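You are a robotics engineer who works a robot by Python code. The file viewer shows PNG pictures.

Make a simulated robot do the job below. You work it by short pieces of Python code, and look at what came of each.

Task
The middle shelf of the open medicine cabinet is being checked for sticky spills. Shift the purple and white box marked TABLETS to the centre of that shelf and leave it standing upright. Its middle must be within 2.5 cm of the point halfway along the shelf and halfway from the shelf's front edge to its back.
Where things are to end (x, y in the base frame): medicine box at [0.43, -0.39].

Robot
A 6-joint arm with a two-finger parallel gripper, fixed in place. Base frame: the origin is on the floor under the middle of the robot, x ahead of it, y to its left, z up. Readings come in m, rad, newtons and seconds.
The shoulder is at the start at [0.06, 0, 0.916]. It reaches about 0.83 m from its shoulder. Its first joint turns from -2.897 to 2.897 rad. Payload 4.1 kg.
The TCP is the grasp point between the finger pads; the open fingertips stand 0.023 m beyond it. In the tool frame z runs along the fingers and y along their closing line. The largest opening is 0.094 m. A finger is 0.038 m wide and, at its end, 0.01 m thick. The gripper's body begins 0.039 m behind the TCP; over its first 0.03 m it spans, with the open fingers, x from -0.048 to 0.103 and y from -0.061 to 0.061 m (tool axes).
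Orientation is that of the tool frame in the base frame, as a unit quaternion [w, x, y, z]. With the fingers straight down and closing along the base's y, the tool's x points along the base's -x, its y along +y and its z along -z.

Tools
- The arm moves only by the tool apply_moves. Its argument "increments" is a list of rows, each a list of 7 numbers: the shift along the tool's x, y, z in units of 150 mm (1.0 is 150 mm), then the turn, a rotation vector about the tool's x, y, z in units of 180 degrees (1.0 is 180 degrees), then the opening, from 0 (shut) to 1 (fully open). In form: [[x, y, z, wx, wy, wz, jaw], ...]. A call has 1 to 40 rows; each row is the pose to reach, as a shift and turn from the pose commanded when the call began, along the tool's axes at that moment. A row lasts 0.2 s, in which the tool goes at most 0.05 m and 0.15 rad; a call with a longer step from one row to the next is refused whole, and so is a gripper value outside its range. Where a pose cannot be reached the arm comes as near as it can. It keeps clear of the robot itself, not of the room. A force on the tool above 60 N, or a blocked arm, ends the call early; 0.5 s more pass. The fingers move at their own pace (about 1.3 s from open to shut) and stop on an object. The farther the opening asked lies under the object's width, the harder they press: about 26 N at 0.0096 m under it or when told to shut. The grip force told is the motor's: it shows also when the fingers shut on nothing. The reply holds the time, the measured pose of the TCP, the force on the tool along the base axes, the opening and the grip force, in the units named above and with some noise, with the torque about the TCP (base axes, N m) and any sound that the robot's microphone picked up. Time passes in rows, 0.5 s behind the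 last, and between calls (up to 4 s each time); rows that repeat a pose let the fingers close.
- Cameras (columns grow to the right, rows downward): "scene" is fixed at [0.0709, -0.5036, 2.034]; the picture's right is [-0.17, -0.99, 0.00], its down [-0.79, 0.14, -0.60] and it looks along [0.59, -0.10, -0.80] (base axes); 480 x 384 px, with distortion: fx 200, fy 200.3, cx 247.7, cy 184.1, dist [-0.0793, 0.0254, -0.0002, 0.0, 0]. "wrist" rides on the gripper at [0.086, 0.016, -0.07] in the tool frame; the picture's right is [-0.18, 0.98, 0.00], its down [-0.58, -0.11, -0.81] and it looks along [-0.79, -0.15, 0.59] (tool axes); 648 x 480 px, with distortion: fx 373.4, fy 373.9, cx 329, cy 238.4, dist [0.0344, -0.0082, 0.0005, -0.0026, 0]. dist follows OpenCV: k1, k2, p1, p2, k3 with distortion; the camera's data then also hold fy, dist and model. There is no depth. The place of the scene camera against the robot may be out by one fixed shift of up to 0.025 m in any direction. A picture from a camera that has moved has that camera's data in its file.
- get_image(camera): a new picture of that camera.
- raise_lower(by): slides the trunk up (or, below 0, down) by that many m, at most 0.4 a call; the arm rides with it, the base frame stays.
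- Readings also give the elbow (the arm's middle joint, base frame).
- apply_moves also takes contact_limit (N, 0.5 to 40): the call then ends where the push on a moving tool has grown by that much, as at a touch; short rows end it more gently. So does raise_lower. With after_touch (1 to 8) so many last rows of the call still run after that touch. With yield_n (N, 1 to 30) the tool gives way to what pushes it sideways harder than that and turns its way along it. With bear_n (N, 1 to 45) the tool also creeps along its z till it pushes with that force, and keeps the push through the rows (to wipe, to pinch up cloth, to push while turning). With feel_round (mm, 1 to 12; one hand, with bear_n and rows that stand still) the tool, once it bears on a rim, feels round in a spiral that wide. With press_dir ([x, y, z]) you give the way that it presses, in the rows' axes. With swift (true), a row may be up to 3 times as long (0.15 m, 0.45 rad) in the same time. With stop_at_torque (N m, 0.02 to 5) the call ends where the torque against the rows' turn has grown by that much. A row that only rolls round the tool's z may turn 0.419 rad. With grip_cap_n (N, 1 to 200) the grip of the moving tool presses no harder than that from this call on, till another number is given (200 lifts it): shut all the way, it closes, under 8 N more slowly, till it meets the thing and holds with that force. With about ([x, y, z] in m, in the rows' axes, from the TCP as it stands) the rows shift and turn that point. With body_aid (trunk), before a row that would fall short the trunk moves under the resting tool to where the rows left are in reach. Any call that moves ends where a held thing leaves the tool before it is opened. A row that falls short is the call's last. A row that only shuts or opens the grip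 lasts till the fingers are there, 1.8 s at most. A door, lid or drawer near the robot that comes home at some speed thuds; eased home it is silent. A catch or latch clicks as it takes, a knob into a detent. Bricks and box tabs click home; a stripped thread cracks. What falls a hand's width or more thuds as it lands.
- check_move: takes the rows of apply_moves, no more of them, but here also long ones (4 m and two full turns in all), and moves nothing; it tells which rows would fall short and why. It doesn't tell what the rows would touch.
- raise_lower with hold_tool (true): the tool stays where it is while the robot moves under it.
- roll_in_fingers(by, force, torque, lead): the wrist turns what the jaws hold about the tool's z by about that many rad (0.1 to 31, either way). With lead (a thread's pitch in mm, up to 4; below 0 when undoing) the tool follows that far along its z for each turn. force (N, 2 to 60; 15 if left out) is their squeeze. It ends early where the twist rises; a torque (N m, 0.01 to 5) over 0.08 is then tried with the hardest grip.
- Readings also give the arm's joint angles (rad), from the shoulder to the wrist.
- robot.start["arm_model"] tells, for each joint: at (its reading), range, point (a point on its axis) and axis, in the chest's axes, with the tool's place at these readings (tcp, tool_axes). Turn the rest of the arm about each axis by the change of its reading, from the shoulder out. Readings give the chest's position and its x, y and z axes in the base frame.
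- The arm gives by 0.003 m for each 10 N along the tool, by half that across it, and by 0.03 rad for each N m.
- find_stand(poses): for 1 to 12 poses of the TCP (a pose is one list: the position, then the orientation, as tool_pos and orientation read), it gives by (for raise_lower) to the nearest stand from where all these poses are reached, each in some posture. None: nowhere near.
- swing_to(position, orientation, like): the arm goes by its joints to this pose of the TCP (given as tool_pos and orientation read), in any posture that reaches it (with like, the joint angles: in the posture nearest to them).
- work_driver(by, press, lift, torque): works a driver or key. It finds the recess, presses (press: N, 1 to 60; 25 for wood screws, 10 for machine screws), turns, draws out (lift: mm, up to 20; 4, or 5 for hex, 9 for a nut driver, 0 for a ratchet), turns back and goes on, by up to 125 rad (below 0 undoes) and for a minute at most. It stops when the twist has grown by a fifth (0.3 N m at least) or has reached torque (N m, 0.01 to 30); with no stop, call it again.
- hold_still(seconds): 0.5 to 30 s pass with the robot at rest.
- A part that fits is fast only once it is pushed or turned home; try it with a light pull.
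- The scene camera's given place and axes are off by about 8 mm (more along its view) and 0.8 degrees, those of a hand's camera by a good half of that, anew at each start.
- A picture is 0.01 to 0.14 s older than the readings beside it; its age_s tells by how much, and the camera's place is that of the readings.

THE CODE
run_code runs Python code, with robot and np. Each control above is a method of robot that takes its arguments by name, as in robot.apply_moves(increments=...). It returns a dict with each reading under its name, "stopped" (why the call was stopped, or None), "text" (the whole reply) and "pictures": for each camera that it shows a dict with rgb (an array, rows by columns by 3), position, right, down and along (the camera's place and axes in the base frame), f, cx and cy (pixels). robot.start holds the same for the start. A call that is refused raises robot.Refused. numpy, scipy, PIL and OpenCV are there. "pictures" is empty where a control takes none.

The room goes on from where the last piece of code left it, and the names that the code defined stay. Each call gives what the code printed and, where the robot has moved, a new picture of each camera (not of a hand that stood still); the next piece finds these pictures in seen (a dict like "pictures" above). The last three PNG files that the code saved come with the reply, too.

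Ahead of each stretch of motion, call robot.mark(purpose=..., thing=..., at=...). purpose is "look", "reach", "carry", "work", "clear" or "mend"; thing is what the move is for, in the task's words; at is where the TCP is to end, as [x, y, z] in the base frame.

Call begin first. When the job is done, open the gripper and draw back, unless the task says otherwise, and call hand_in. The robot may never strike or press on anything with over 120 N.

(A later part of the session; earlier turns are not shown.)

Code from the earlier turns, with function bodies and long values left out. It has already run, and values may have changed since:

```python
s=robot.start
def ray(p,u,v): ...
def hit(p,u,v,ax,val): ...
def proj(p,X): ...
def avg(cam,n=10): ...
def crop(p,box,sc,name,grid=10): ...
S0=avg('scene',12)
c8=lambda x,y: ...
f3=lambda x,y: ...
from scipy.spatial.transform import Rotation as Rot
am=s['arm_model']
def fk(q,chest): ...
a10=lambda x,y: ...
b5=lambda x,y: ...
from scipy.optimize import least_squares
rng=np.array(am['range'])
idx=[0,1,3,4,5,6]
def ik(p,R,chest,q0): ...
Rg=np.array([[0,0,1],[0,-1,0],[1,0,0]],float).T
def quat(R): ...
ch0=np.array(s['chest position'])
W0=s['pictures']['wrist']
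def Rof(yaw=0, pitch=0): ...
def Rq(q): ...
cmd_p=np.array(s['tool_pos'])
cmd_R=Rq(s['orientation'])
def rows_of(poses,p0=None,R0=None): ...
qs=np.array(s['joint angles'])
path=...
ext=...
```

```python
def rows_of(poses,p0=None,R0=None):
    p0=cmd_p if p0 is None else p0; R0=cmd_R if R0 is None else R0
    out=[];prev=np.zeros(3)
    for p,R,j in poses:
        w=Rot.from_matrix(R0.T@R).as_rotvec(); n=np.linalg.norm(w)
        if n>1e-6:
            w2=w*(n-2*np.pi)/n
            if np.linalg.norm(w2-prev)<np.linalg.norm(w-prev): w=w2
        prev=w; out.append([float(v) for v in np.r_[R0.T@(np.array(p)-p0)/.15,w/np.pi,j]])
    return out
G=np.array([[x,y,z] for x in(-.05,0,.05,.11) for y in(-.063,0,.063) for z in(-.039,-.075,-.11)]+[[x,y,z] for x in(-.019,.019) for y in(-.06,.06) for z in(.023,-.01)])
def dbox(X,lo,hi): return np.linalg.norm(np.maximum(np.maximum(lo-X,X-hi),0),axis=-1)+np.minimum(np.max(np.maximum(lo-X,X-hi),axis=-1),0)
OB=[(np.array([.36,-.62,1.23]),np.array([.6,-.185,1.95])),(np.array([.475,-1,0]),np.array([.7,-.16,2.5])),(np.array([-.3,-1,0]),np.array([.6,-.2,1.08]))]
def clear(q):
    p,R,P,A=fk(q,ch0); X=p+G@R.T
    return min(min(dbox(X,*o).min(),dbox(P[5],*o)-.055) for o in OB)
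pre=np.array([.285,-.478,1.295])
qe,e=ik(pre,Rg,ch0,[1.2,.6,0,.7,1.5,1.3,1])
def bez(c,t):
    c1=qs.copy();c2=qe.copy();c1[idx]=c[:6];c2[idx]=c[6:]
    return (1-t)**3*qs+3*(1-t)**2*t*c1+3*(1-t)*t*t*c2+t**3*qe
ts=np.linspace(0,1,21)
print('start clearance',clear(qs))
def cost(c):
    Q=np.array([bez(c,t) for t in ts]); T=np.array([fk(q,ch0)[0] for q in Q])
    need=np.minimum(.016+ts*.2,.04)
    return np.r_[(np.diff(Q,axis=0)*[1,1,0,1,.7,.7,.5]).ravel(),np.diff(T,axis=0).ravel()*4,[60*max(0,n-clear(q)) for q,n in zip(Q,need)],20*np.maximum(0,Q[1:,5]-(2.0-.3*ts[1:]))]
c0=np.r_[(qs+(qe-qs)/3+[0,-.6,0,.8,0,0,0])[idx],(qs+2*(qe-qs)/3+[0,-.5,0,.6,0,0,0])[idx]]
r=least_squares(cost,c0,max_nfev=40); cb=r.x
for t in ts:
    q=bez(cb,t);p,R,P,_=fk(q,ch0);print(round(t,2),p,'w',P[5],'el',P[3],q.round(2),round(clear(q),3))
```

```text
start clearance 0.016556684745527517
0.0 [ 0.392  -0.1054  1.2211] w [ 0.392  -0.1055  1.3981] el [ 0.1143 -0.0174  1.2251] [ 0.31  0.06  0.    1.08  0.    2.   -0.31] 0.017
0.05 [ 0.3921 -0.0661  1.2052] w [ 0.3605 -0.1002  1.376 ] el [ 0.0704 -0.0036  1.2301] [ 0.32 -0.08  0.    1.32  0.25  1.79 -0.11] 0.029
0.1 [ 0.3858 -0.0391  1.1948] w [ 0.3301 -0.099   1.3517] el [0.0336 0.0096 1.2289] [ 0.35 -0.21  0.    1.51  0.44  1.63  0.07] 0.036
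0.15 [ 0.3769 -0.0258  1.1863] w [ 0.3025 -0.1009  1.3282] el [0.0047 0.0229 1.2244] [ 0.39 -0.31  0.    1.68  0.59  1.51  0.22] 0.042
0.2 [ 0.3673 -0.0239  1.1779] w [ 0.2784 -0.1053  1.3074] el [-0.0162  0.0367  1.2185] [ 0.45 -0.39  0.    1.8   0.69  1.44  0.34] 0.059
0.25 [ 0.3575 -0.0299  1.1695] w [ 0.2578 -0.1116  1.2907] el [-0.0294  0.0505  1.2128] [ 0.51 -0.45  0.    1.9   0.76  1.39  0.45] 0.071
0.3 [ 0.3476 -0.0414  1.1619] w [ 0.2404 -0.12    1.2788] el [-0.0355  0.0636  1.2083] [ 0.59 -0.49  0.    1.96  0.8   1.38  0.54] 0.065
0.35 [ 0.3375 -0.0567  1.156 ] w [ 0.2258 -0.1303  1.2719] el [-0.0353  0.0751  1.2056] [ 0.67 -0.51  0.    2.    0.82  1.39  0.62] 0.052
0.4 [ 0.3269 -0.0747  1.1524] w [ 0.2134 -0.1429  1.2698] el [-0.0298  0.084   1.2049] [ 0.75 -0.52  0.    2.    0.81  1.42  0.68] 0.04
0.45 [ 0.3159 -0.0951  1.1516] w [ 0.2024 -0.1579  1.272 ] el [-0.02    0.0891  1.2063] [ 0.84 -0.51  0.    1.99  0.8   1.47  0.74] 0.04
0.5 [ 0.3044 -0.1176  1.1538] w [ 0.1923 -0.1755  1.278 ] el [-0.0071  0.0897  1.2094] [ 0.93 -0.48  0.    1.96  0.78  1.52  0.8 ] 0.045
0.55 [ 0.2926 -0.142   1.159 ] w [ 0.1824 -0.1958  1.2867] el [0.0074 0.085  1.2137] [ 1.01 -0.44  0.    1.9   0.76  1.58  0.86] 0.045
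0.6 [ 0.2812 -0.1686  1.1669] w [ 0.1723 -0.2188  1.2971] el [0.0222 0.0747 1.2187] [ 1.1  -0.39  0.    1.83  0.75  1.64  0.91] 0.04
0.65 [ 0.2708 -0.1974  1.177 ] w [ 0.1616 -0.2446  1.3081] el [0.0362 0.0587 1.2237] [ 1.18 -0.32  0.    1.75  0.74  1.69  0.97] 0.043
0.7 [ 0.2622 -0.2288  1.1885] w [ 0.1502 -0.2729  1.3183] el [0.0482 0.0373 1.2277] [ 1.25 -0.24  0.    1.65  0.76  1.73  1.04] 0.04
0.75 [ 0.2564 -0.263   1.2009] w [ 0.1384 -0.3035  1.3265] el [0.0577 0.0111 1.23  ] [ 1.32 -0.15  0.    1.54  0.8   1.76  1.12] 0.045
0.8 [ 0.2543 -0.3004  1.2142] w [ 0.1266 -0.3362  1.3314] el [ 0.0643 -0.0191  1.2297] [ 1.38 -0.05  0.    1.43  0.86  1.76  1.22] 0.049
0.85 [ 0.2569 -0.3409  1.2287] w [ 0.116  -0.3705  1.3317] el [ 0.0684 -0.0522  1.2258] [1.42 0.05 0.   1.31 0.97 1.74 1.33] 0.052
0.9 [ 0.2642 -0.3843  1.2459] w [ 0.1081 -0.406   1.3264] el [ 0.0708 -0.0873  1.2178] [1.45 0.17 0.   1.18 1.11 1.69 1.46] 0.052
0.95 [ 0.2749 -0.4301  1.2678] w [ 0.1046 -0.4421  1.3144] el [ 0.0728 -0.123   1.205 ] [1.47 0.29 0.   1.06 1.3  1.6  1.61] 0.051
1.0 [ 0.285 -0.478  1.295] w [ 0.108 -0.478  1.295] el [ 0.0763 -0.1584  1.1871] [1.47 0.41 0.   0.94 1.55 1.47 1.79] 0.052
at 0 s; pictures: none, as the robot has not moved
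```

```python
print('counter back',hit(S0,*c8(575,925),0,.49),'towel top',hit(S0,*c8(1060,880),0,.38))
OB[2]=(np.array([-.3,-1,0]),np.array([.6,-.2,1.04]))
def cost(c):
    Q=np.array([bez(c,t) for t in ts]); F=[fk(q,ch0) for q in Q];T=np.array([f[0] for f in F])
    dR=np.array([Rot.from_matrix(F[i+1][1]@F[i][1].T).as_rotvec() for i in range(len(F)-1)])
    need=np.minimum(.016+ts*.12,.038)
    return np.r_[(np.diff(Q,axis=0)*[1,1,0,1,.7,.7,.5]).ravel()*.7,dR.ravel()*.7,np.diff(T,axis=0).ravel()*10,[100*max(0,n-clear(q)) for q,n in zip(Q,need)],20*np.maximum(0,Q[1:,5]-(2.0-.2*ts[1:])),10*np.maximum(0,T[:,1]+.085)]
r=least_squares(cost,cb,max_nfev=50); cb=r.x
for t in ts:
    q=bez(cb,t);p,R,P,_=fk(q,ch0);print(round(t,2),p,'w',P[5],'el',P[3],q.round(2),round(clear(q),3))
```

```text
counter back [ 0.49   -0.2839  0.788 ] towel top [ 0.38   -0.6288  1.0504]
0.0 [ 0.392  -0.1054  1.2211] w [ 0.392  -0.1055  1.3981] el [ 0.1143 -0.0174  1.2251] [ 0.31  0.06  0.    1.08  0.    2.   -0.31] 0.017
0.05 [ 0.39  -0.075  1.206] w [ 0.357  -0.1027  1.3777] el [ 0.0687 -0.0031  1.2301] [ 0.33 -0.09  0.    1.32  0.22  1.78 -0.11] 0.023
0.1 [ 0.3828 -0.0548  1.1945] w [ 0.3243 -0.103   1.3544] el [0.0311 0.0111 1.2286] [ 0.37 -0.22  0.    1.51  0.38  1.61  0.05] 0.025
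0.15 [ 0.3734 -0.0464  1.184 ] w [ 0.2953 -0.1057  1.3314] el [0.0022 0.0259 1.2237] [ 0.42 -0.32  0.    1.67  0.51  1.49  0.2 ] 0.034
0.2 [ 0.3631 -0.0476  1.1738] w [ 0.2703 -0.1102  1.3108] el [-0.0182  0.041   1.2174] [ 0.48 -0.4   0.    1.8   0.6   1.41  0.32] 0.061
0.25 [ 0.3523 -0.0555  1.1639] w [ 0.2493 -0.1166  1.2942] el [-0.0305  0.0558  1.2115] [ 0.55 -0.46  0.    1.89  0.66  1.36  0.43] 0.067
0.3 [ 0.3413 -0.068   1.1552] w [ 0.2318 -0.1247  1.2822] el [-0.0355  0.0695  1.2069] [ 0.63 -0.5   0.    1.96  0.69  1.34  0.52] 0.057
0.35 [ 0.3299 -0.0836  1.1486] w [ 0.2172 -0.1349  1.2751] el [-0.0341  0.081   1.2044] [ 0.71 -0.52  0.    1.99  0.71  1.35  0.59] 0.043
0.4 [ 0.3181 -0.1014  1.1447] w [ 0.2049 -0.1474  1.2727] el [-0.0275  0.0894  1.204 ] [ 0.79 -0.53  0.    2.    0.71  1.38  0.66] 0.037
0.45 [ 0.306 -0.121  1.144] w [ 0.1941 -0.1623  1.2747] el [-0.0169  0.0936  1.2057] [ 0.88 -0.51  0.    1.99  0.7   1.42  0.72] 0.042
0.5 [ 0.2937 -0.1422  1.1465] w [ 0.1842 -0.1799  1.2803] el [-0.0036  0.093   1.2091] [ 0.97 -0.48  0.    1.95  0.69  1.48  0.78] 0.049
0.55 [ 0.2816 -0.1651  1.1521] w [ 0.1745 -0.2004  1.2885] el [0.011  0.0868 1.2138] [ 1.05 -0.44  0.    1.9   0.68  1.53  0.84] 0.049
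0.6 [ 0.2702 -0.1898  1.1605] w [ 0.1645 -0.2236  1.2984] el [0.0255 0.075  1.219 ] [ 1.14 -0.38  0.    1.82  0.67  1.59  0.9 ] 0.052
0.65 [ 0.2602 -0.2167  1.1709] w [ 0.154  -0.2495  1.3086] el [0.0388 0.0577 1.2241] [ 1.21 -0.31  0.    1.74  0.68  1.65  0.96] 0.043
0.7 [ 0.2525 -0.246   1.1829] w [ 0.1429 -0.278   1.3181] el [0.0501 0.0352 1.228 ] [ 1.28 -0.23  0.    1.64  0.71  1.69  1.03] 0.044
0.75 [ 0.2478 -0.2781  1.1958] w [ 0.1315 -0.3085  1.3256] el [0.0586 0.0083 1.2301] [ 1.34 -0.14  0.    1.54  0.76  1.72  1.11] 0.049
0.8 [ 0.2473 -0.3133  1.2095] w [ 0.1205 -0.3409  1.3299] el [ 0.0644 -0.0222  1.2294] [ 1.4  -0.04  0.    1.42  0.84  1.73  1.21] 0.055
0.85 [ 0.2514 -0.3514  1.2248] w [ 0.1109 -0.3746  1.3298] el [ 0.068  -0.0552  1.2253] [1.44 0.06 0.   1.3  0.95 1.72 1.32] 0.059
0.9 [ 0.2605 -0.392   1.243 ] w [ 0.1043 -0.4092  1.3244] el [ 0.0701 -0.0896  1.2171] [1.46 0.17 0.   1.18 1.1  1.67 1.46] 0.057
0.95 [ 0.2729 -0.4343  1.2661] w [ 0.1026 -0.4439  1.313 ] el [ 0.0723 -0.1244  1.2044] [1.48 0.29 0.   1.06 1.3  1.59 1.61] 0.054
1.0 [ 0.285 -0.478  1.295] w [ 0.108 -0.478  1.295] el [ 0.0763 -0.1584  1.1871] [1.47 0.41 0.   0.94 1.55 1.47 1.79] 0.052
at 0 s; pictures: none, as the robot has not moved
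```

```python
def resample(dense,dp=.04,dr=.13,nmin=2,ease=.35):
    L=[0]
    for a,b in zip(dense[:-1],dense[1:]):
        L.append(L[-1]+max(np.linalg.norm(b[0]-a[0])/dp,Rot.from_matrix(b[1]@a[1].T).magnitude()/dr)+1e-9)
    L=np.array(L); n=max(nmin,int(np.ceil(L[-1]))+2)
    w=np.ones(n); w[0]=w[-1]=ease
    if n>4: w[1]=w[-2]=.7
    u=np.cumsum(w)/w.sum()*L[-1]
    return [dense[min(len(dense)-1,int(np.searchsorted(L,x-1e-9)))] for x in u]
def run(poses,**kw):
    global cmd_p,cmd_R,last
    last=robot.apply_moves(increments=rows_of(poses),**kw)
    if last['stopped'] is None: cmd_p,cmd_R=np.array(poses[-1][0]),poses[-1][1]
    else: cmd_p,cmd_R=np.array(last['tool_pos']),Rq(last['orientation'])
    print(last['text']); return last
off=cmd_p-fk(qs,ch0)[0]
dense=[]
for t in np.linspace(0,1,800):
    p,R,_,_=fk(bez(cb,t),ch0); dense.append((p+off*(1-t),R,1.0))
poses=resample(dense); print(len(poses))
ck=robot.check_move(increments=rows_of(poses)); print(ck['text'])
if 'fall short' not in ck['text'] or 'no row' in ck['text'].lower():
    robot.mark(purpose='reach',thing='purple and white box marked TABLETS',at=[float(v) for v in pre])
    r1=run(poses)
```

```text
31
would fall short: row 14, 15, 16, 17 (row 14: the arm would meet the robot's body; short by 0.022 m and 0.14 rad; another posture of the arm reaches the last pose; with body_aid the robot looks for a place from which the rows are in reach)
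at 0 s; pictures: scene, wrist
```

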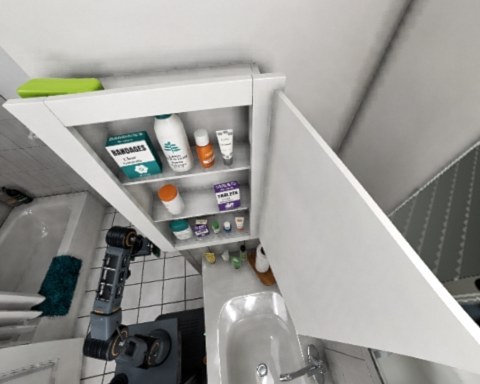

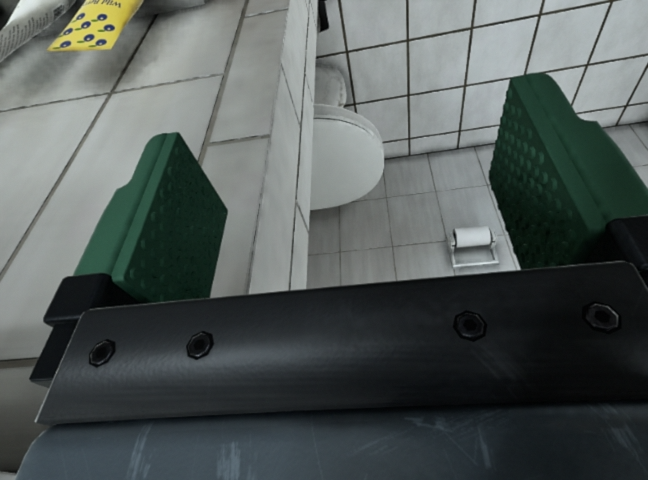

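```python
q=qs
for i,(p,R,_) in enumerate(poses):
    q,e=ik(p,R,ch0,q)
    if 9<=i<=19: print(i+1,q.round(2),fk(q,ch0)[2][3])
cost_old=cost
def cost2(c):
    Q=np.array([bez(c,t) for t in ts])
    return np.r_[cost_old(c),20*np.maximum(0,-.38-Q[:,1])]
r=least_squares(cost2,cb,max_nfev=60); cb2=r.x
for t in ts:
    q=bez(cb2,t);p,R,P,_=fk(q,ch0);print(round(t,2),p,'w',P[5],'el',P[3],q.round(2),round(clear(q),3))
dense=[]
for t in np.linspace(0,1,800):
    p,R,_,_=fk(bez(cb2,t),ch0); dense.append((p+off*(1-t),R,1.0))
poses=resample(dense); print(len(poses))
ck=robot.check_move(increments=rows_of(poses)); print(ck['text'])
```

```text
10 [ 0.51 -0.43  0.    1.84  0.62  1.39  0.36] [-0.0241  0.0467  1.2149]
11 [ 0.55 -0.47  0.    1.9   0.66  1.36  0.42] [-0.0312  0.0563  1.2111]
12 [ 0.61 -0.5   0.    1.94  0.69  1.35  0.49] [-0.0354  0.0662  1.2077]
13 [ 0.67 -0.52  0.    1.98  0.7   1.35  0.55] [-0.0361  0.0763  1.205 ]
14 [ 0.74 -0.53  0.    2.    0.71  1.36  0.61] [-0.0328  0.0851  1.2036]
15 [ 0.82 -0.53  0.    2.    0.71  1.39  0.68] [-0.0251  0.0919  1.2039]
16 [ 0.91 -0.51  0.    1.98  0.7   1.44  0.74] [-0.0134  0.0947  1.2062]
17 [ 1.   -0.47  0.    1.93  0.68  1.5   0.8 ] [0.0016 0.092  1.2105]
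18 [ 1.09 -0.42  0.    1.87  0.67  1.56  0.86] [0.0174 0.0829 1.2159]
19 [ 1.18 -0.35  0.    1.78  0.67  1.62  0.93] [0.0329 0.0667 1.2218]
20 [ 1.26 -0.26  0.    1.68  0.7   1.68  1.  ] [0.0463 0.0441 1.2268]
0.0 [ 0.392  -0.1054  1.2211] w [ 0.392  -0.1055  1.3981] el [ 0.1143 -0.0174  1.2251] [ 0.31  0.06  0.    1.08  0.    2.   -0.31] 0.017
0.05 [ 0.3652 -0.0913  1.2317] w [ 0.3588 -0.0828  1.4084] el [ 0.0815 -0.0061  1.2295] [ 0.27 -0.05  0.    1.17 -0.04  1.97 -0.15] 0.026
0.1 [ 0.3409 -0.0867  1.2389] w [ 0.3286 -0.0716  1.4148] el [0.0541 0.0014 1.2302] [ 0.26 -0.14  0.    1.24 -0.07  1.95 -0.01] 0.028
0.15 [ 0.32   -0.0887  1.244 ] w [ 0.3027 -0.0687  1.419 ] el [0.0328 0.0075 1.2289] [ 0.28 -0.21  0.    1.29 -0.09  1.93  0.11] 0.034
0.2 [ 0.3026 -0.0951  1.248 ] w [ 0.2812 -0.0715  1.4221] el [0.0176 0.0136 1.227 ] [ 0.31 -0.26  0.    1.32 -0.1   1.92  0.21] 0.057
0.25 [ 0.2885 -0.1046  1.2514] w [ 0.2637 -0.0787  1.4248] el [0.0083 0.0199 1.2252] [ 0.37 -0.29  0.    1.34 -0.09  1.91  0.31] 0.067
0.3 [ 0.2775 -0.1164  1.2547] w [ 0.2497 -0.0894  1.4275] el [0.0046 0.0261 1.2241] [ 0.44 -0.31  0.    1.35 -0.08  1.9   0.39] 0.068
0.35 [ 0.2691 -0.1303  1.258 ] w [ 0.2384 -0.1034  1.4302] el [0.0059 0.0314 1.2238] [ 0.53 -0.32  0.    1.34 -0.05  1.89  0.47] 0.056
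0.4 [ 0.2631 -0.1463  1.2612] w [ 0.2288 -0.1205  1.433 ] el [0.0115 0.0347 1.2244] [ 0.62 -0.31  0.    1.32 -0.01  1.88  0.54] 0.038
0.45 [ 0.2591 -0.1648  1.2643] w [ 0.22   -0.1409  1.4353] el [0.0204 0.0351 1.2256] [ 0.72 -0.29  0.    1.3   0.05  1.87  0.6 ] 0.038
0.5 [ 0.2566 -0.1858  1.2672] w [ 0.2111 -0.1645  1.4369] el [0.0313 0.0317 1.2272] [ 0.83 -0.25  0.    1.26  0.11  1.86  0.67] 0.038
0.55 [ 0.255  -0.2096  1.2696] w [ 0.2011 -0.1913  1.4372] el [0.0428 0.0239 1.2288] [ 0.94 -0.21  0.    1.23  0.19  1.85  0.73] 0.04
0.6 [ 0.254  -0.2361  1.2716] w [ 0.1893 -0.2207  1.4356] el [0.0535 0.0118 1.2299] [ 1.04 -0.16  0.    1.19  0.29  1.83  0.81] 0.039
0.65 [ 0.2533 -0.2649  1.2732] w [ 0.1754 -0.2523  1.4316] el [ 0.0624 -0.0044  1.2302] [ 1.14 -0.1   0.    1.14  0.39  1.81  0.88] 0.04
0.7 [ 0.2528 -0.2954  1.2746] w [ 0.1595 -0.2853  1.4246] el [ 0.0687 -0.0238  1.2293] [ 1.24 -0.04  0.    1.1   0.51  1.79  0.97] 0.038
0.75 [ 0.2528 -0.327   1.2761] w [ 0.1423 -0.319   1.4141] el [ 0.0722 -0.0455  1.2267] [1.32 0.03 0.   1.06 0.65 1.75 1.06] 0.042
0.8 [ 0.254  -0.3588  1.2781] w [ 0.1253 -0.3527  1.3996] el [ 0.0731 -0.0686  1.2225] [1.39 0.11 0.   1.02 0.8  1.72 1.17] 0.051
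0.85 [ 0.2569 -0.3902  1.2811] w [ 0.1106 -0.3859  1.3806] el [ 0.0725 -0.0921  1.2163] [1.44 0.18 0.   0.99 0.96 1.67 1.3 ] 0.055
0.9 [ 0.2625 -0.4206  1.2853] w [ 0.1006 -0.4183  1.357 ] el [ 0.0716 -0.1153  1.2082] [1.48 0.26 0.   0.96 1.14 1.61 1.44] 0.059
0.95 [ 0.2715 -0.4499  1.2904] w [ 0.0986 -0.4493  1.3285] el [ 0.0722 -0.1376  1.1984] [1.49 0.34 0.   0.95 1.34 1.55 1.6 ] 0.059
1.0 [ 0.285 -0.478  1.295] w [ 0.108 -0.478  1.295] el [ 0.0763 -0.1584  1.1871] [1.47 0.41 0.   0.94 1.55 1.47 1.79] 0.052
31
every row is in reach
at 0 s; pictures: scene, wrist
```

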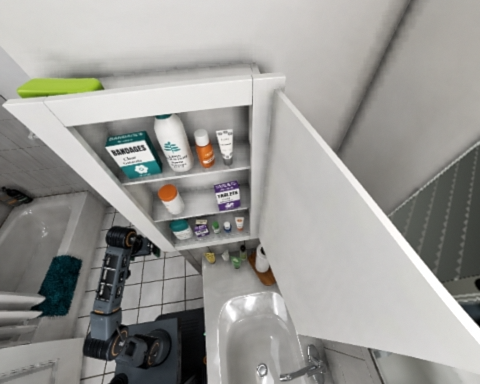

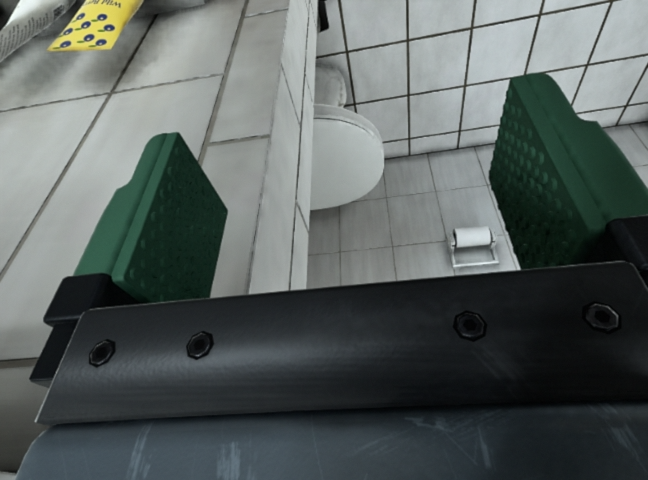

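```python
robot.mark(purpose='reach',thing='purple and white box marked TABLETS',at=[.285,-.478,1.535])
r1=run(poses)
```

```text
t: 6.7
tool_pos: [0.2853, -0.4758, 1.2957]
orientation: [0.002, 0.705, 0.001, 0.709]
wrist_force: [-0.8, -0.1, 0.3]
torque: [-0.02, -0.01, -0.02]
gripper_width: 0.0938
grip_force: 0.1
joint angles: [1.47, 0.41, 0.0, 0.948, 1.553, 1.47, 1.782]
elbow: [0.0753, -0.158, 1.1874]
joints allow a turn about the tool's z of: [1.222, -4.712]
trunk travel left (down, up): [-0.346, 0.244]
chest position: [0.0005, -0.0002, 0.9159]
chest axes: [[1.0, 0.0, 0.0001], [0.0, 1.0, -0.0002], [-0.0001, 0.0002, 1.0]]
at 7 s; pictures: scene, wrist
```

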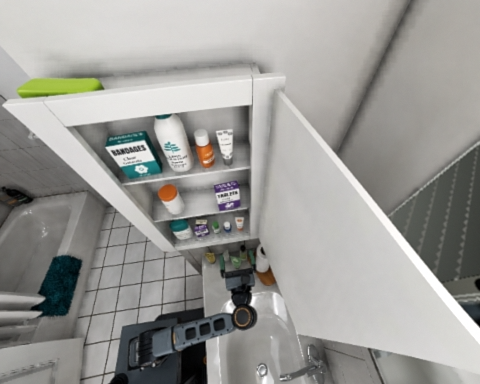

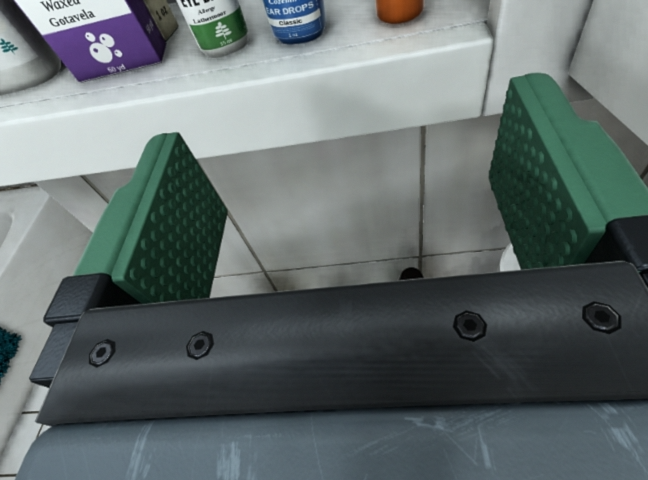

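```python
W1=avg('wrist',4); S1=avg('scene',8)
def tri(*obs):
    A=np.zeros((3,3));b=np.zeros(3);rs=[ray(p,*uv) for p,uv in obs]
    for o,d in rs:
        M=np.eye(3)-np.outer(d,d);A+=M;b+=M@o
    X=np.linalg.solve(A,b); return X,[round(float(np.linalg.norm(np.cross(X-o,d))),4) for o,d in rs]
print(tri((W1,(493,38)),(S0,a10(1100,762))))
print(tri((W1,(483,116)),(S0,a10(1100,790))))
print(tri((W1,(79,81)),(S0,a10(580,775))))
print(tri((W1,(163,61)),(S0,a10(690,745))))
crop(S1,(200,230,280,340),10,'a.png')
```

```text
(array([ 0.3674, -0.5534,  1.2959]), [0.0084, 0.0084])
(array([ 0.3715, -0.5553,  1.2556]), [0.0075, 0.0075])
(array([ 0.3866, -0.3606,  1.3033]), [0.0032, 0.0032])
(array([ 0.3925, -0.4024,  1.3028]), [0.0037, 0.0037])
at 7 s; pictures: a.png
```

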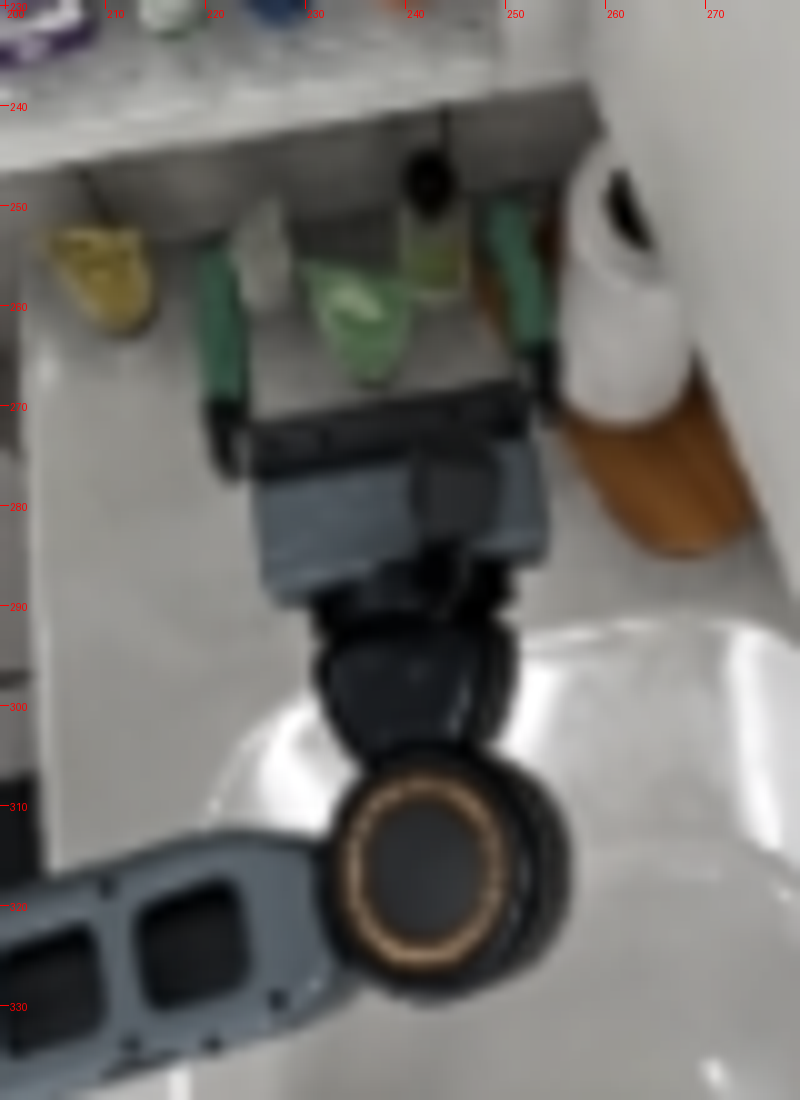

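```python
robot.mark(purpose='reach',thing='purple and white box marked TABLETS',at=[.285,-.478,1.537])
r2=robot.raise_lower(by=.242); print(r2['text'])
cmd_p=cmd_p+[0,0,.242]
W2=avg('wrist',4); S2=avg('scene',8)
crop(S2,(190,165,280,300),8,'a.png')
crop(W2,(0,0,648,320),2,'b.png',50)
```

```text
t: 10.3
tool_pos: [0.2845, -0.4783, 1.537]
orientation: [0.003, 0.706, 0.0, 0.708]
wrist_force: [-0.2, -0.2, -0.2]
torque: [-0.03, -0.04, -0.04]
gripper_width: 0.0938
grip_force: 0.0
joint angles: [1.47, 0.408, 0.0, 0.951, 1.552, 1.47, 1.778]
elbow: [0.076, -0.1568, 1.4317]
trunk travel left (down, up): [-0.588, 0.002]
chest position: [0.0006, 0.0001, 1.1583]
chest axes: [[1.0, 0.0, 0.0], [0.0, 1.0, 0.0], [0.0, 0.0, 1.0]]
at 10 s; pictures: scene, wrist, a.png, b.png
```

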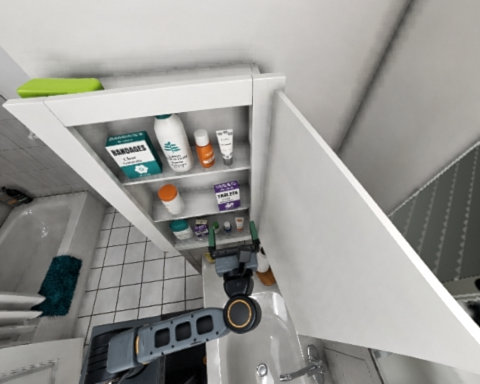

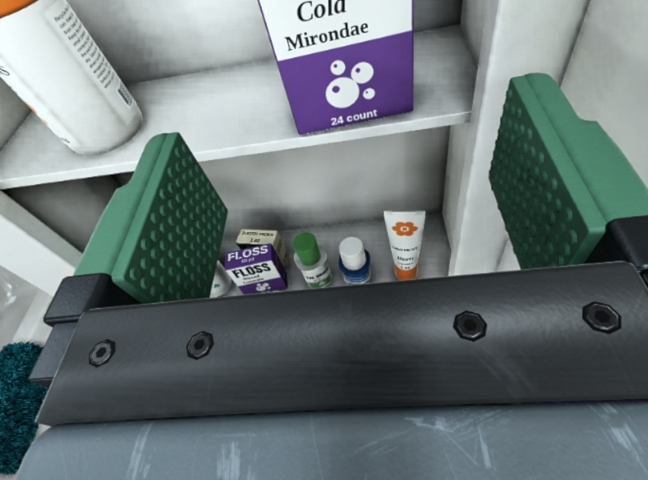

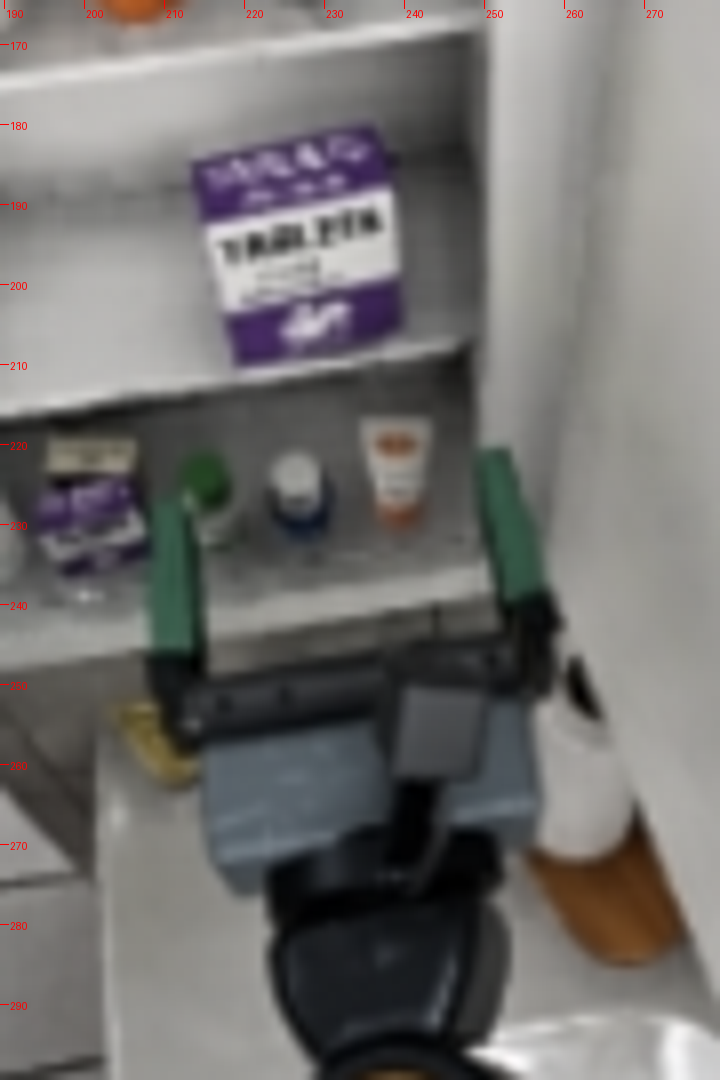

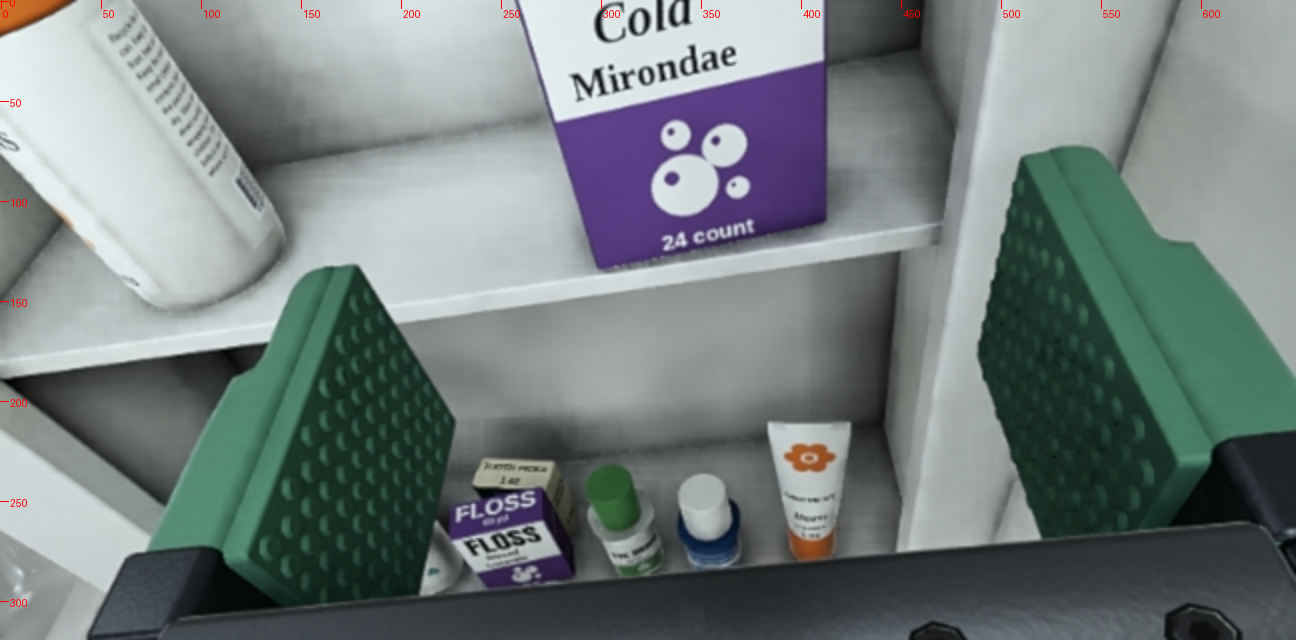

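```python
crop(W2,(260,0,520,150),5,'a.png',20)
crop(W2,(200,190,480,310),5,'b.png',20)
crop(W1,(0,0,648,200),2,'c.png',50)
print(W1['position'],W2['position'],W2['along'],W2['right'])
Rt2=Rq(r2['orientation']);pt2=np.array(r2['tool_pos'])
for uv in [(178,132),(227,210),(510,79),(489,177)]:
    o,d=ray(W2,*uv); o=Rt2.T@(o-pt2); d=Rt2.T@d
    print(uv,o+d*(.023-o[2])/d[2])
```

```text
[ 0.2155 -0.4937  1.3815] [ 0.216  -0.4936  1.6215] [ 0.5933  0.1438 -0.7921] [-0.002  -0.9836 -0.1801]
(178, 132) [ 0.0226 -0.0412  0.023 ]
(227, 210) [-0.0133 -0.0413  0.023 ]
(510, 79) [0.0223 0.052  0.023 ]
(489, 177) [-0.0133  0.0522  0.023 ]
at 10 s; pictures: a.png, b.png, c.png
```

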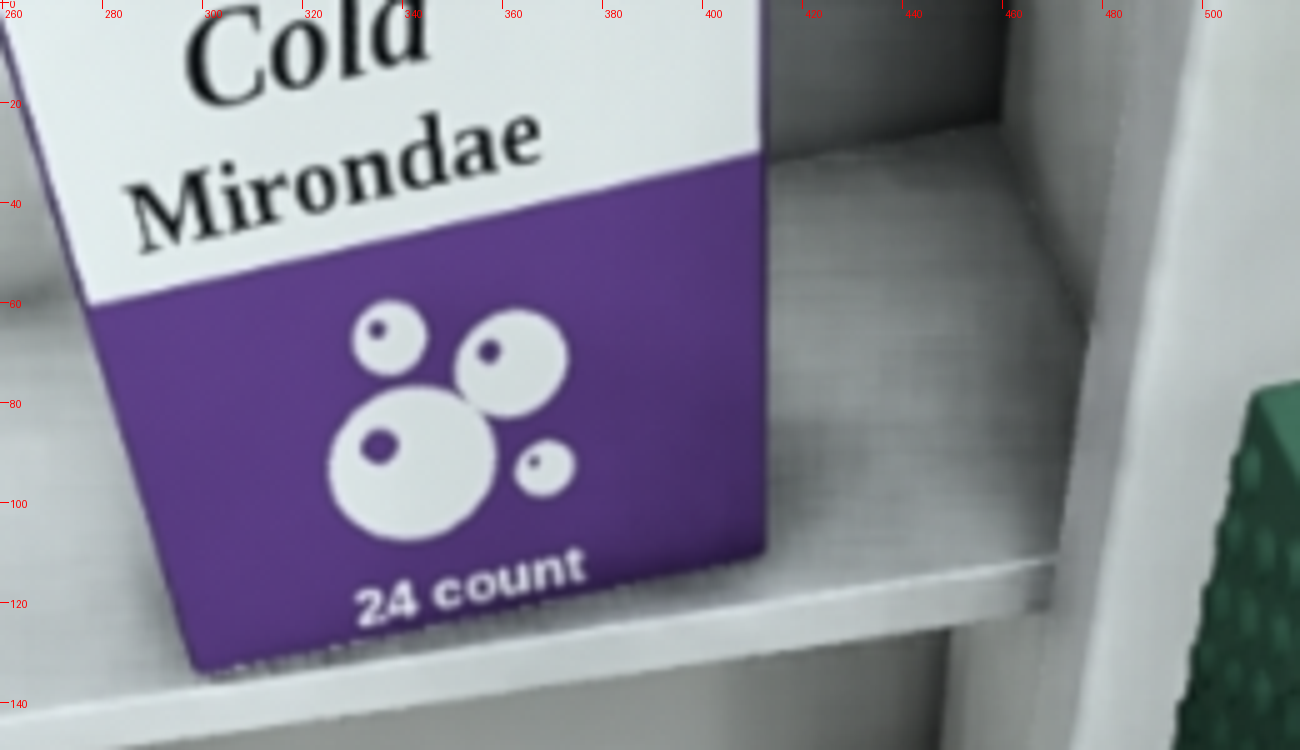

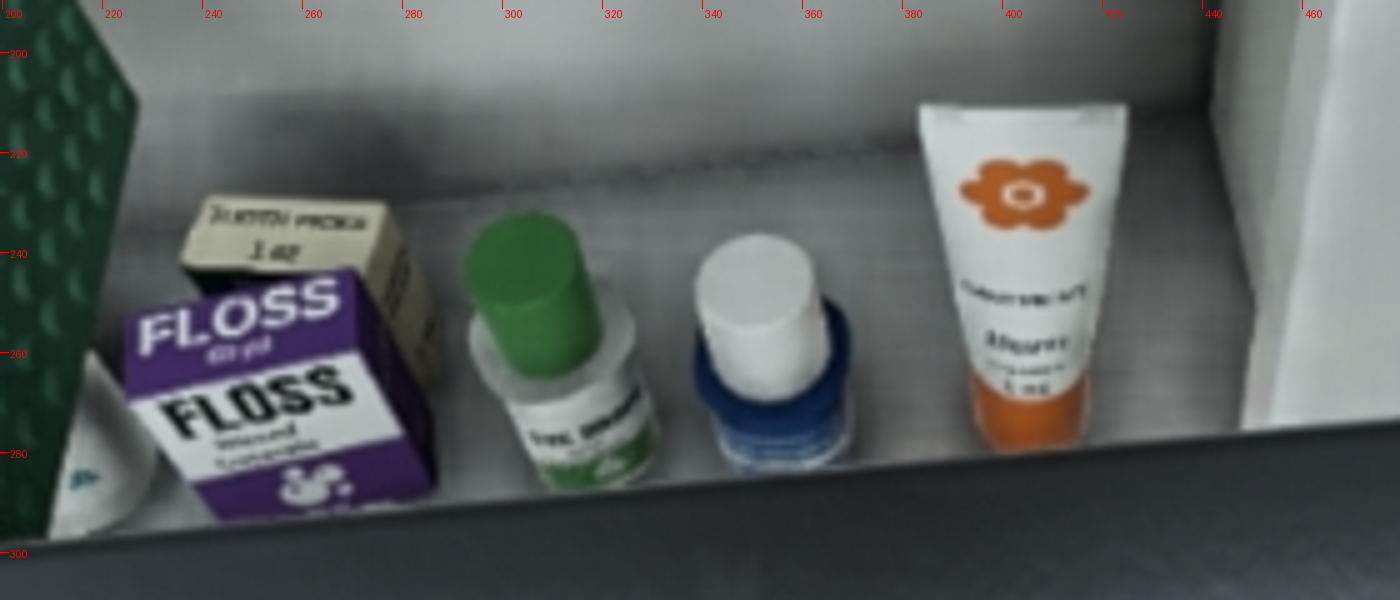

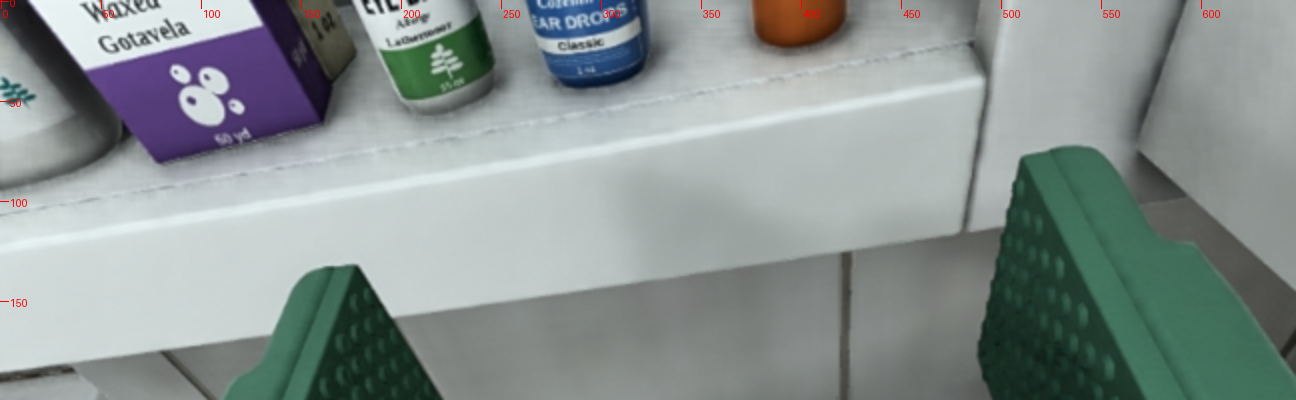

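```python
wa=lambda x,y:(260+x/5-.5,y/5-.5); wb=lambda x,y:(200+x/5-.5,190+y/5-.5); wc=lambda x,y:(x/2-.5,y/2-.5)
s1=lambda x,y:(200+x/10-.5,230+y/10-.5); s2=lambda x,y:(190+x/8-.5,165+y/8-.5)
R00=Rq(s['orientation']); cpos=R00.T@(W0['position']-np.array(s['tool_pos']))
CR=R00.T@np.array([W0['right'],W0['down'],W0['along']]).T
def toolpose(W):
    R=np.array([W['right'],W['down'],W['along']]).T@CR.T; R=Rot.from_matrix(R).as_matrix(); return W['position']-R@cpos,R
print(cpos,toolpose(W1)[0],toolpose(W2)[0])
def adjW(W,v):
    p,R=toolpose(W); Rc=R@Rot.from_rotvec(v[3:]).as_matrix()@CR; q=dict(W); q['position']=p+R@(cpos+v[:3]); q['right'],q['down'],q['along']=Rc.T; return q
def adjS(S,v):
    Rc=Rot.from_rotvec(v[3:]).as_matrix()@np.array([S['right'],S['down'],S['along']]).T; q=dict(S); q['position']=S['position']+v[:3]; q['right'],q['down'],q['along']=Rc.T; return q
def lineres(cam,uv,P,D):
    o,d=ray(cam,*uv); n=np.cross(np.array(P)-o,D); n/=np.linalg.norm(n); return [float(n@d)*cam['f']]
init=dict(w=np.zeros(6),s=np.zeros(6),box=[.39,-.49,.07,.068,.097,.032,.033],zs=[1.485],xf=[.385],xb=[.48],yr=[-.545],yl=[-.245],xfr=[.37],zb=[1.3],zt=[1.675],fw=[.018],
  t1=[.41,-.5,1.39],t2=[.41,-.53,1.39],f1=[.387,-.36],f2=[.39,-.40],f3=[.387,-.36,1.32],f4=[.39,-.40,1.32],zlow=[1.255])
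keys=list(init); sz=[len(init[k]) for k in keys]
def unpack(x):
    o={};i=0
    for k,n in zip(keys,sz): o[k]=x[i:i+n] if n>1 else x[i]; i+=n
    return o
def boxpt(v,side,dep,h):
    bx,by,yaw,w,H,D,band=v['box']; n=np.array([np.cos(yaw),np.sin(yaw),0]); l=np.array([-np.sin(yaw),np.cos(yaw),0])
    return np.array([bx,by,v['zs']+h])+l*side*w/2+n*dep
extra=[]
def res(x):
    v=unpack(x); a=adjW(W1,v['w']); b=adjW(W2,v['w']); S=adjS(S0,v['s']); r=[]
    def pt(cam,X,uv,sig): r.extend((proj(cam,X)[0]-uv)/sig)
    def ln(cam,uv,P,D,sig): r.extend(np.array(lineres(cam,uv,P,D))/sig)
    r.extend(v['w']/([.004]*3+[.007]*3)); r.extend(v['s']/([.014]*3+[.012]*3))
    bx,by,yaw,w,H,D,band=v['box']
    p1,R1=toolpose(W1);p2,R2=toolpose(W2); fw=v['fw']; r.append((fw-.0185)/.001)
    for X,uv in [((fw,-.047,.023),(178,132)),((-fw,-.047,.023),(227,210)),((fw,.047,.023),(510,79)),((-fw,.047,.023),(489,177))]: pt(b,p2+R2@X,uv,2)
    for X,uv in [((fw,-.052,.023),s2(168,501)),((fw,.052,.023),s2(492,449))]: pt(S,p2+R2@X,uv,.7)
    for X,uv in [((fw,-.052,.023),s1(212,247)),((fw,.052,.023),s1(505,203))]: pt(S,p1+R1@X,uv,.8)
    for sd,h,u1,u2 in [(1,0,wa(197,676),a10(793,512)),(-1,0,wa(766,552),a10(1004,467)),(1,band,wa(85,309),a10(779,443)),(-1,band,wa(768,149),a10(1002,400))]:
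        X=boxpt(v,sd,0,h); pt(b,X,u1,1); pt(S,X,u2,.5)
    for sd,dp,u in [(1,0,a10(750,331)),(-1,0,a10(990,284)),(1,D,a10(738,250)),(-1,D,a10(968,203))]: pt(S,boxpt(v,sd,dp,H),u,.6)
    pt(b,v['t1'],wb(919,104),1);pt(S,v['t1'],a10(950,571),.5);pt(b,v['t2'],wb(1129,104),1);pt(S,v['t2'],a10(1040,571),.5)
    X=np.r_[v['f1'],v['zb']];pt(a,X,wc(159,163),1.5);pt(S,X,a10(580,775),.7)
    X=np.r_[v['f2'],v['zb']];pt(a,X,wc(324,122),1.5);pt(S,X,a10(695,745),.7);pt(b,X,wb(437,487),1.2)
    pt(a,v['f3'],wc(85,71),1.5);pt(b,v['f3'],wb(192,486),1);pt(a,v['f4'],wc(283,27),1.5);pt(b,v['f4'],wb(410,439),1)
    Y=[0,1,0];Z=[0,0,1]
    for uv in [wa(0,716),wa(1055,555),wc(0,360)]: ln(b,uv,[v['xf'],0,v['zs']],Y,1)
    for uv in [a10(140,608),a10(1070,473)]: ln(S,uv,[v['xf'],0,v['zs']],Y,.6)
    for uv in [wa(770,162),wc(262,168)]: ln(b,uv,[v['xb'],0,v['zs']],Y,1.5)
    pt(b,[v['xb'],v['yr'],v['zs']],wa(1000,120),1.5); pt(b,[v['xf'],v['yr'],v['zs']],wa(1058,555),1.5)
    pt(b,[v['xb'],v['yr'],v['zb']],wb(1210,110),2)
    ln(S,a10(600,295),[v['xb'],0,v['zs']],Y,1.5)
    pt(S,[v['xf'],v['yl'],v['zs']],a10(135,610),1)
    pt(a,[v['xfr'],v['yr'],v['zb']],wc(985,79),2); pt(a,[v['xfr'],v['yr'],v['zlow']],wc(966,232),2)
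    ln(a,wc(0,246),[v['xfr'],0,v['zb']],Y,2); ln(a,wc(0,372),[v['xfr'],0,v['zlow']],Y,2)
    for uv in [a10(400,905),a10(1180,783)]: ln(S,uv,[v['xfr'],0,v['zlow']],Y,.6)
    for uv in [wa(1197,0),wa(1075,745),wb(1335,0),wb(1275,420)]: ln(b,uv,[v['xfr'],v['yr'],0],Z,2)
    for uv in [a10(0,215),a10(1090,62)]: ln(S,uv,[v['xf'],0,v['zt']],Y,.6)
    for e in extra: e(v,S,pt,ln)
    return np.array(r)
x0=np.concatenate([np.array(init[k],float) for k in keys])
sol=least_squares(res,x0,x_scale=.01,loss='soft_l1'); V=unpack(sol.x)
sd=unpack(np.sqrt(np.diag(np.linalg.inv(sol.jac.T@sol.jac))))
for k in keys: print(k,np.round(V[k],4),'+-',np.round(sd[k],4))
print(np.round(sol.fun,1))
```

```text
[ 0.0855  0.016  -0.0703] [ 0.2861 -0.4783  1.2962] [ 0.2865 -0.4782  1.5361]
w [-0.0051 -0.0052  0.0009  0.0027  0.0036 -0.0002] +- [0.0008 0.0008 0.0008 0.0047 0.005  0.003 ]
s [ 0.0134  0.0174 -0.006   0.0046  0.0053  0.0044] +- [0.0058 0.0036 0.0058 0.0051 0.0071 0.0057]
box [ 0.3934 -0.4793  0.0903  0.0648  0.0995  0.0278  0.0428] +- [0.0022 0.0006 0.0128 0.0009 0.0028 0.0022 0.0007]
zs 1.4863 +- 0.0017
xf 0.3886 +- 0.0022
xb 0.4822 +- 0.0034
yr -0.5407 +- 0.0009
yl -0.2456 +- 0.0045
xfr 0.3731 +- 0.0022
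zb 1.2911 +- 0.0012
zt 1.6773 +- 0.0032
fw 0.0181 +- 0.0004
t1 [ 0.4182 -0.4904  1.3796] +- [0.0066 0.0012 0.0084]
t2 [ 0.4126 -0.5232  1.3801] +- [0.0064 0.0016 0.0083]
f1 [ 0.4007 -0.3402] +- [0.0027 0.0022]
f2 [ 0.4065 -0.3848] +- [0.0021 0.0014]
f3 [ 0.3969 -0.343   1.3158] +- [0.0018 0.0015 0.001 ]
f4 [ 0.404  -0.3884  1.3144] +- [0.0025 0.0018 0.0012]
zlow 1.2542 +- 0.002
[ -1.3  -1.3   0.2   0.4   0.5  -0.    1.    1.2  -0.4   0.4   0.4   0.4
  -0.4   0.2   0.2   0.2   0.2  -0.2  -0.5  -0.4   0.    0.2  -0.4  -0.4
   0.1   0.7   1.    0.2   0.6  -0.3  -0.2   0.9   0.2   0.4   0.5  -0.2
  -0.1  -0.2  -0.1   0.2  -0.3   0.1   0.3  -0.9  -1.4   0.5   0.3  -0.
  -0.4  -0.2   0.1  -0.2  -0.1   0.3  -0.   -0.6   0.1   0.1   0.   -0.2
  -0.   -0.    0.1   0.2  -0.3   0.    0.7   0.   -0.4   0.1  -0.3   0.
  -0.   -0.    0.   -0.9   0.4   2.5  -0.6  -0.4  -0.   -0.3   0.6   0.9
  -0.4  -0.9 -12.6   1.6   0.3  -0.1  -5.7   0.6   0.1   0.    0.3   0.8
  -0.5  -1.    0.   -0.1  -0.2  -0.1  -0.   -0.6  -0.3  -0.7   0.1  -0.7
   0.6]
at 10 s; pictures: none, as the robot has not moved
```

```python
from scipy.spatial.transform import Slerp
yaw=4.5; Rgr=Rof(yaw,0)
bc=boxpt(V,0,.010,0); grasp=np.array([bc[0],bc[1]+.0015,1.542]); print(grasp)
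near=grasp-Rgr[:,2]*.058
J=.082/.094
def seg(p1,R1,j0,j1,us):
    sl=Slerp([0,1],Rot.from_matrix([cmd_R,R1]))
    return [(cmd_p+(p1-cmd_p)*u,sl(u).as_matrix(),j0+(j1-j0)*min(1,u*2)) for u in us]
ps=seg(near,Rgr,J,J,[.2,.55,.85,1])
ck=robot.check_move(increments=rows_of(ps+[(grasp,Rgr,J),(grasp+[0,.002,.008],Rgr,J)])); print(ck['text'])
if 'every row' in ck['text']:
    robot.mark(purpose='reach',thing='purple and white box marked TABLETS',at=[float(v) for v in grasp])
    r3=run(ps)
    W3=avg('wrist',4); S3=avg('scene',8)
    crop(S3,(190,165,280,270),10,'a.png'); crop(W3,(200,0,648,300),3,'b.png',50)
```

```text
[ 0.4033 -0.4769  1.542 ]
every row is in reach
t: 11.6
tool_pos: [0.3471, -0.4804, 1.5433]
orientation: [-0.027, 0.707, 0.029, 0.706]
wrist_force: [-0.6, -0.1, -0.2]
torque: [0.0, 0.01, 0.0]
gripper_width: 0.0821
grip_force: 0.0
joint angles: [1.351, 0.567, 0.0, 0.682, 1.524, 1.438, 1.892]
elbow: [0.1026, -0.1948, 1.3997]
joints allow a turn about the tool's z of: [1.047, -4.887]
trunk travel left (down, up): [-0.588, 0.002]
chest position: [0.0006, 0.0001, 1.1583]
chest axes: [[1.0, 0.0, 0.0001], [0.0, 1.0, 0.0], [-0.0001, 0.0, 1.0]]
at 12 s; pictures: scene, wrist, a.png, b.png
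```

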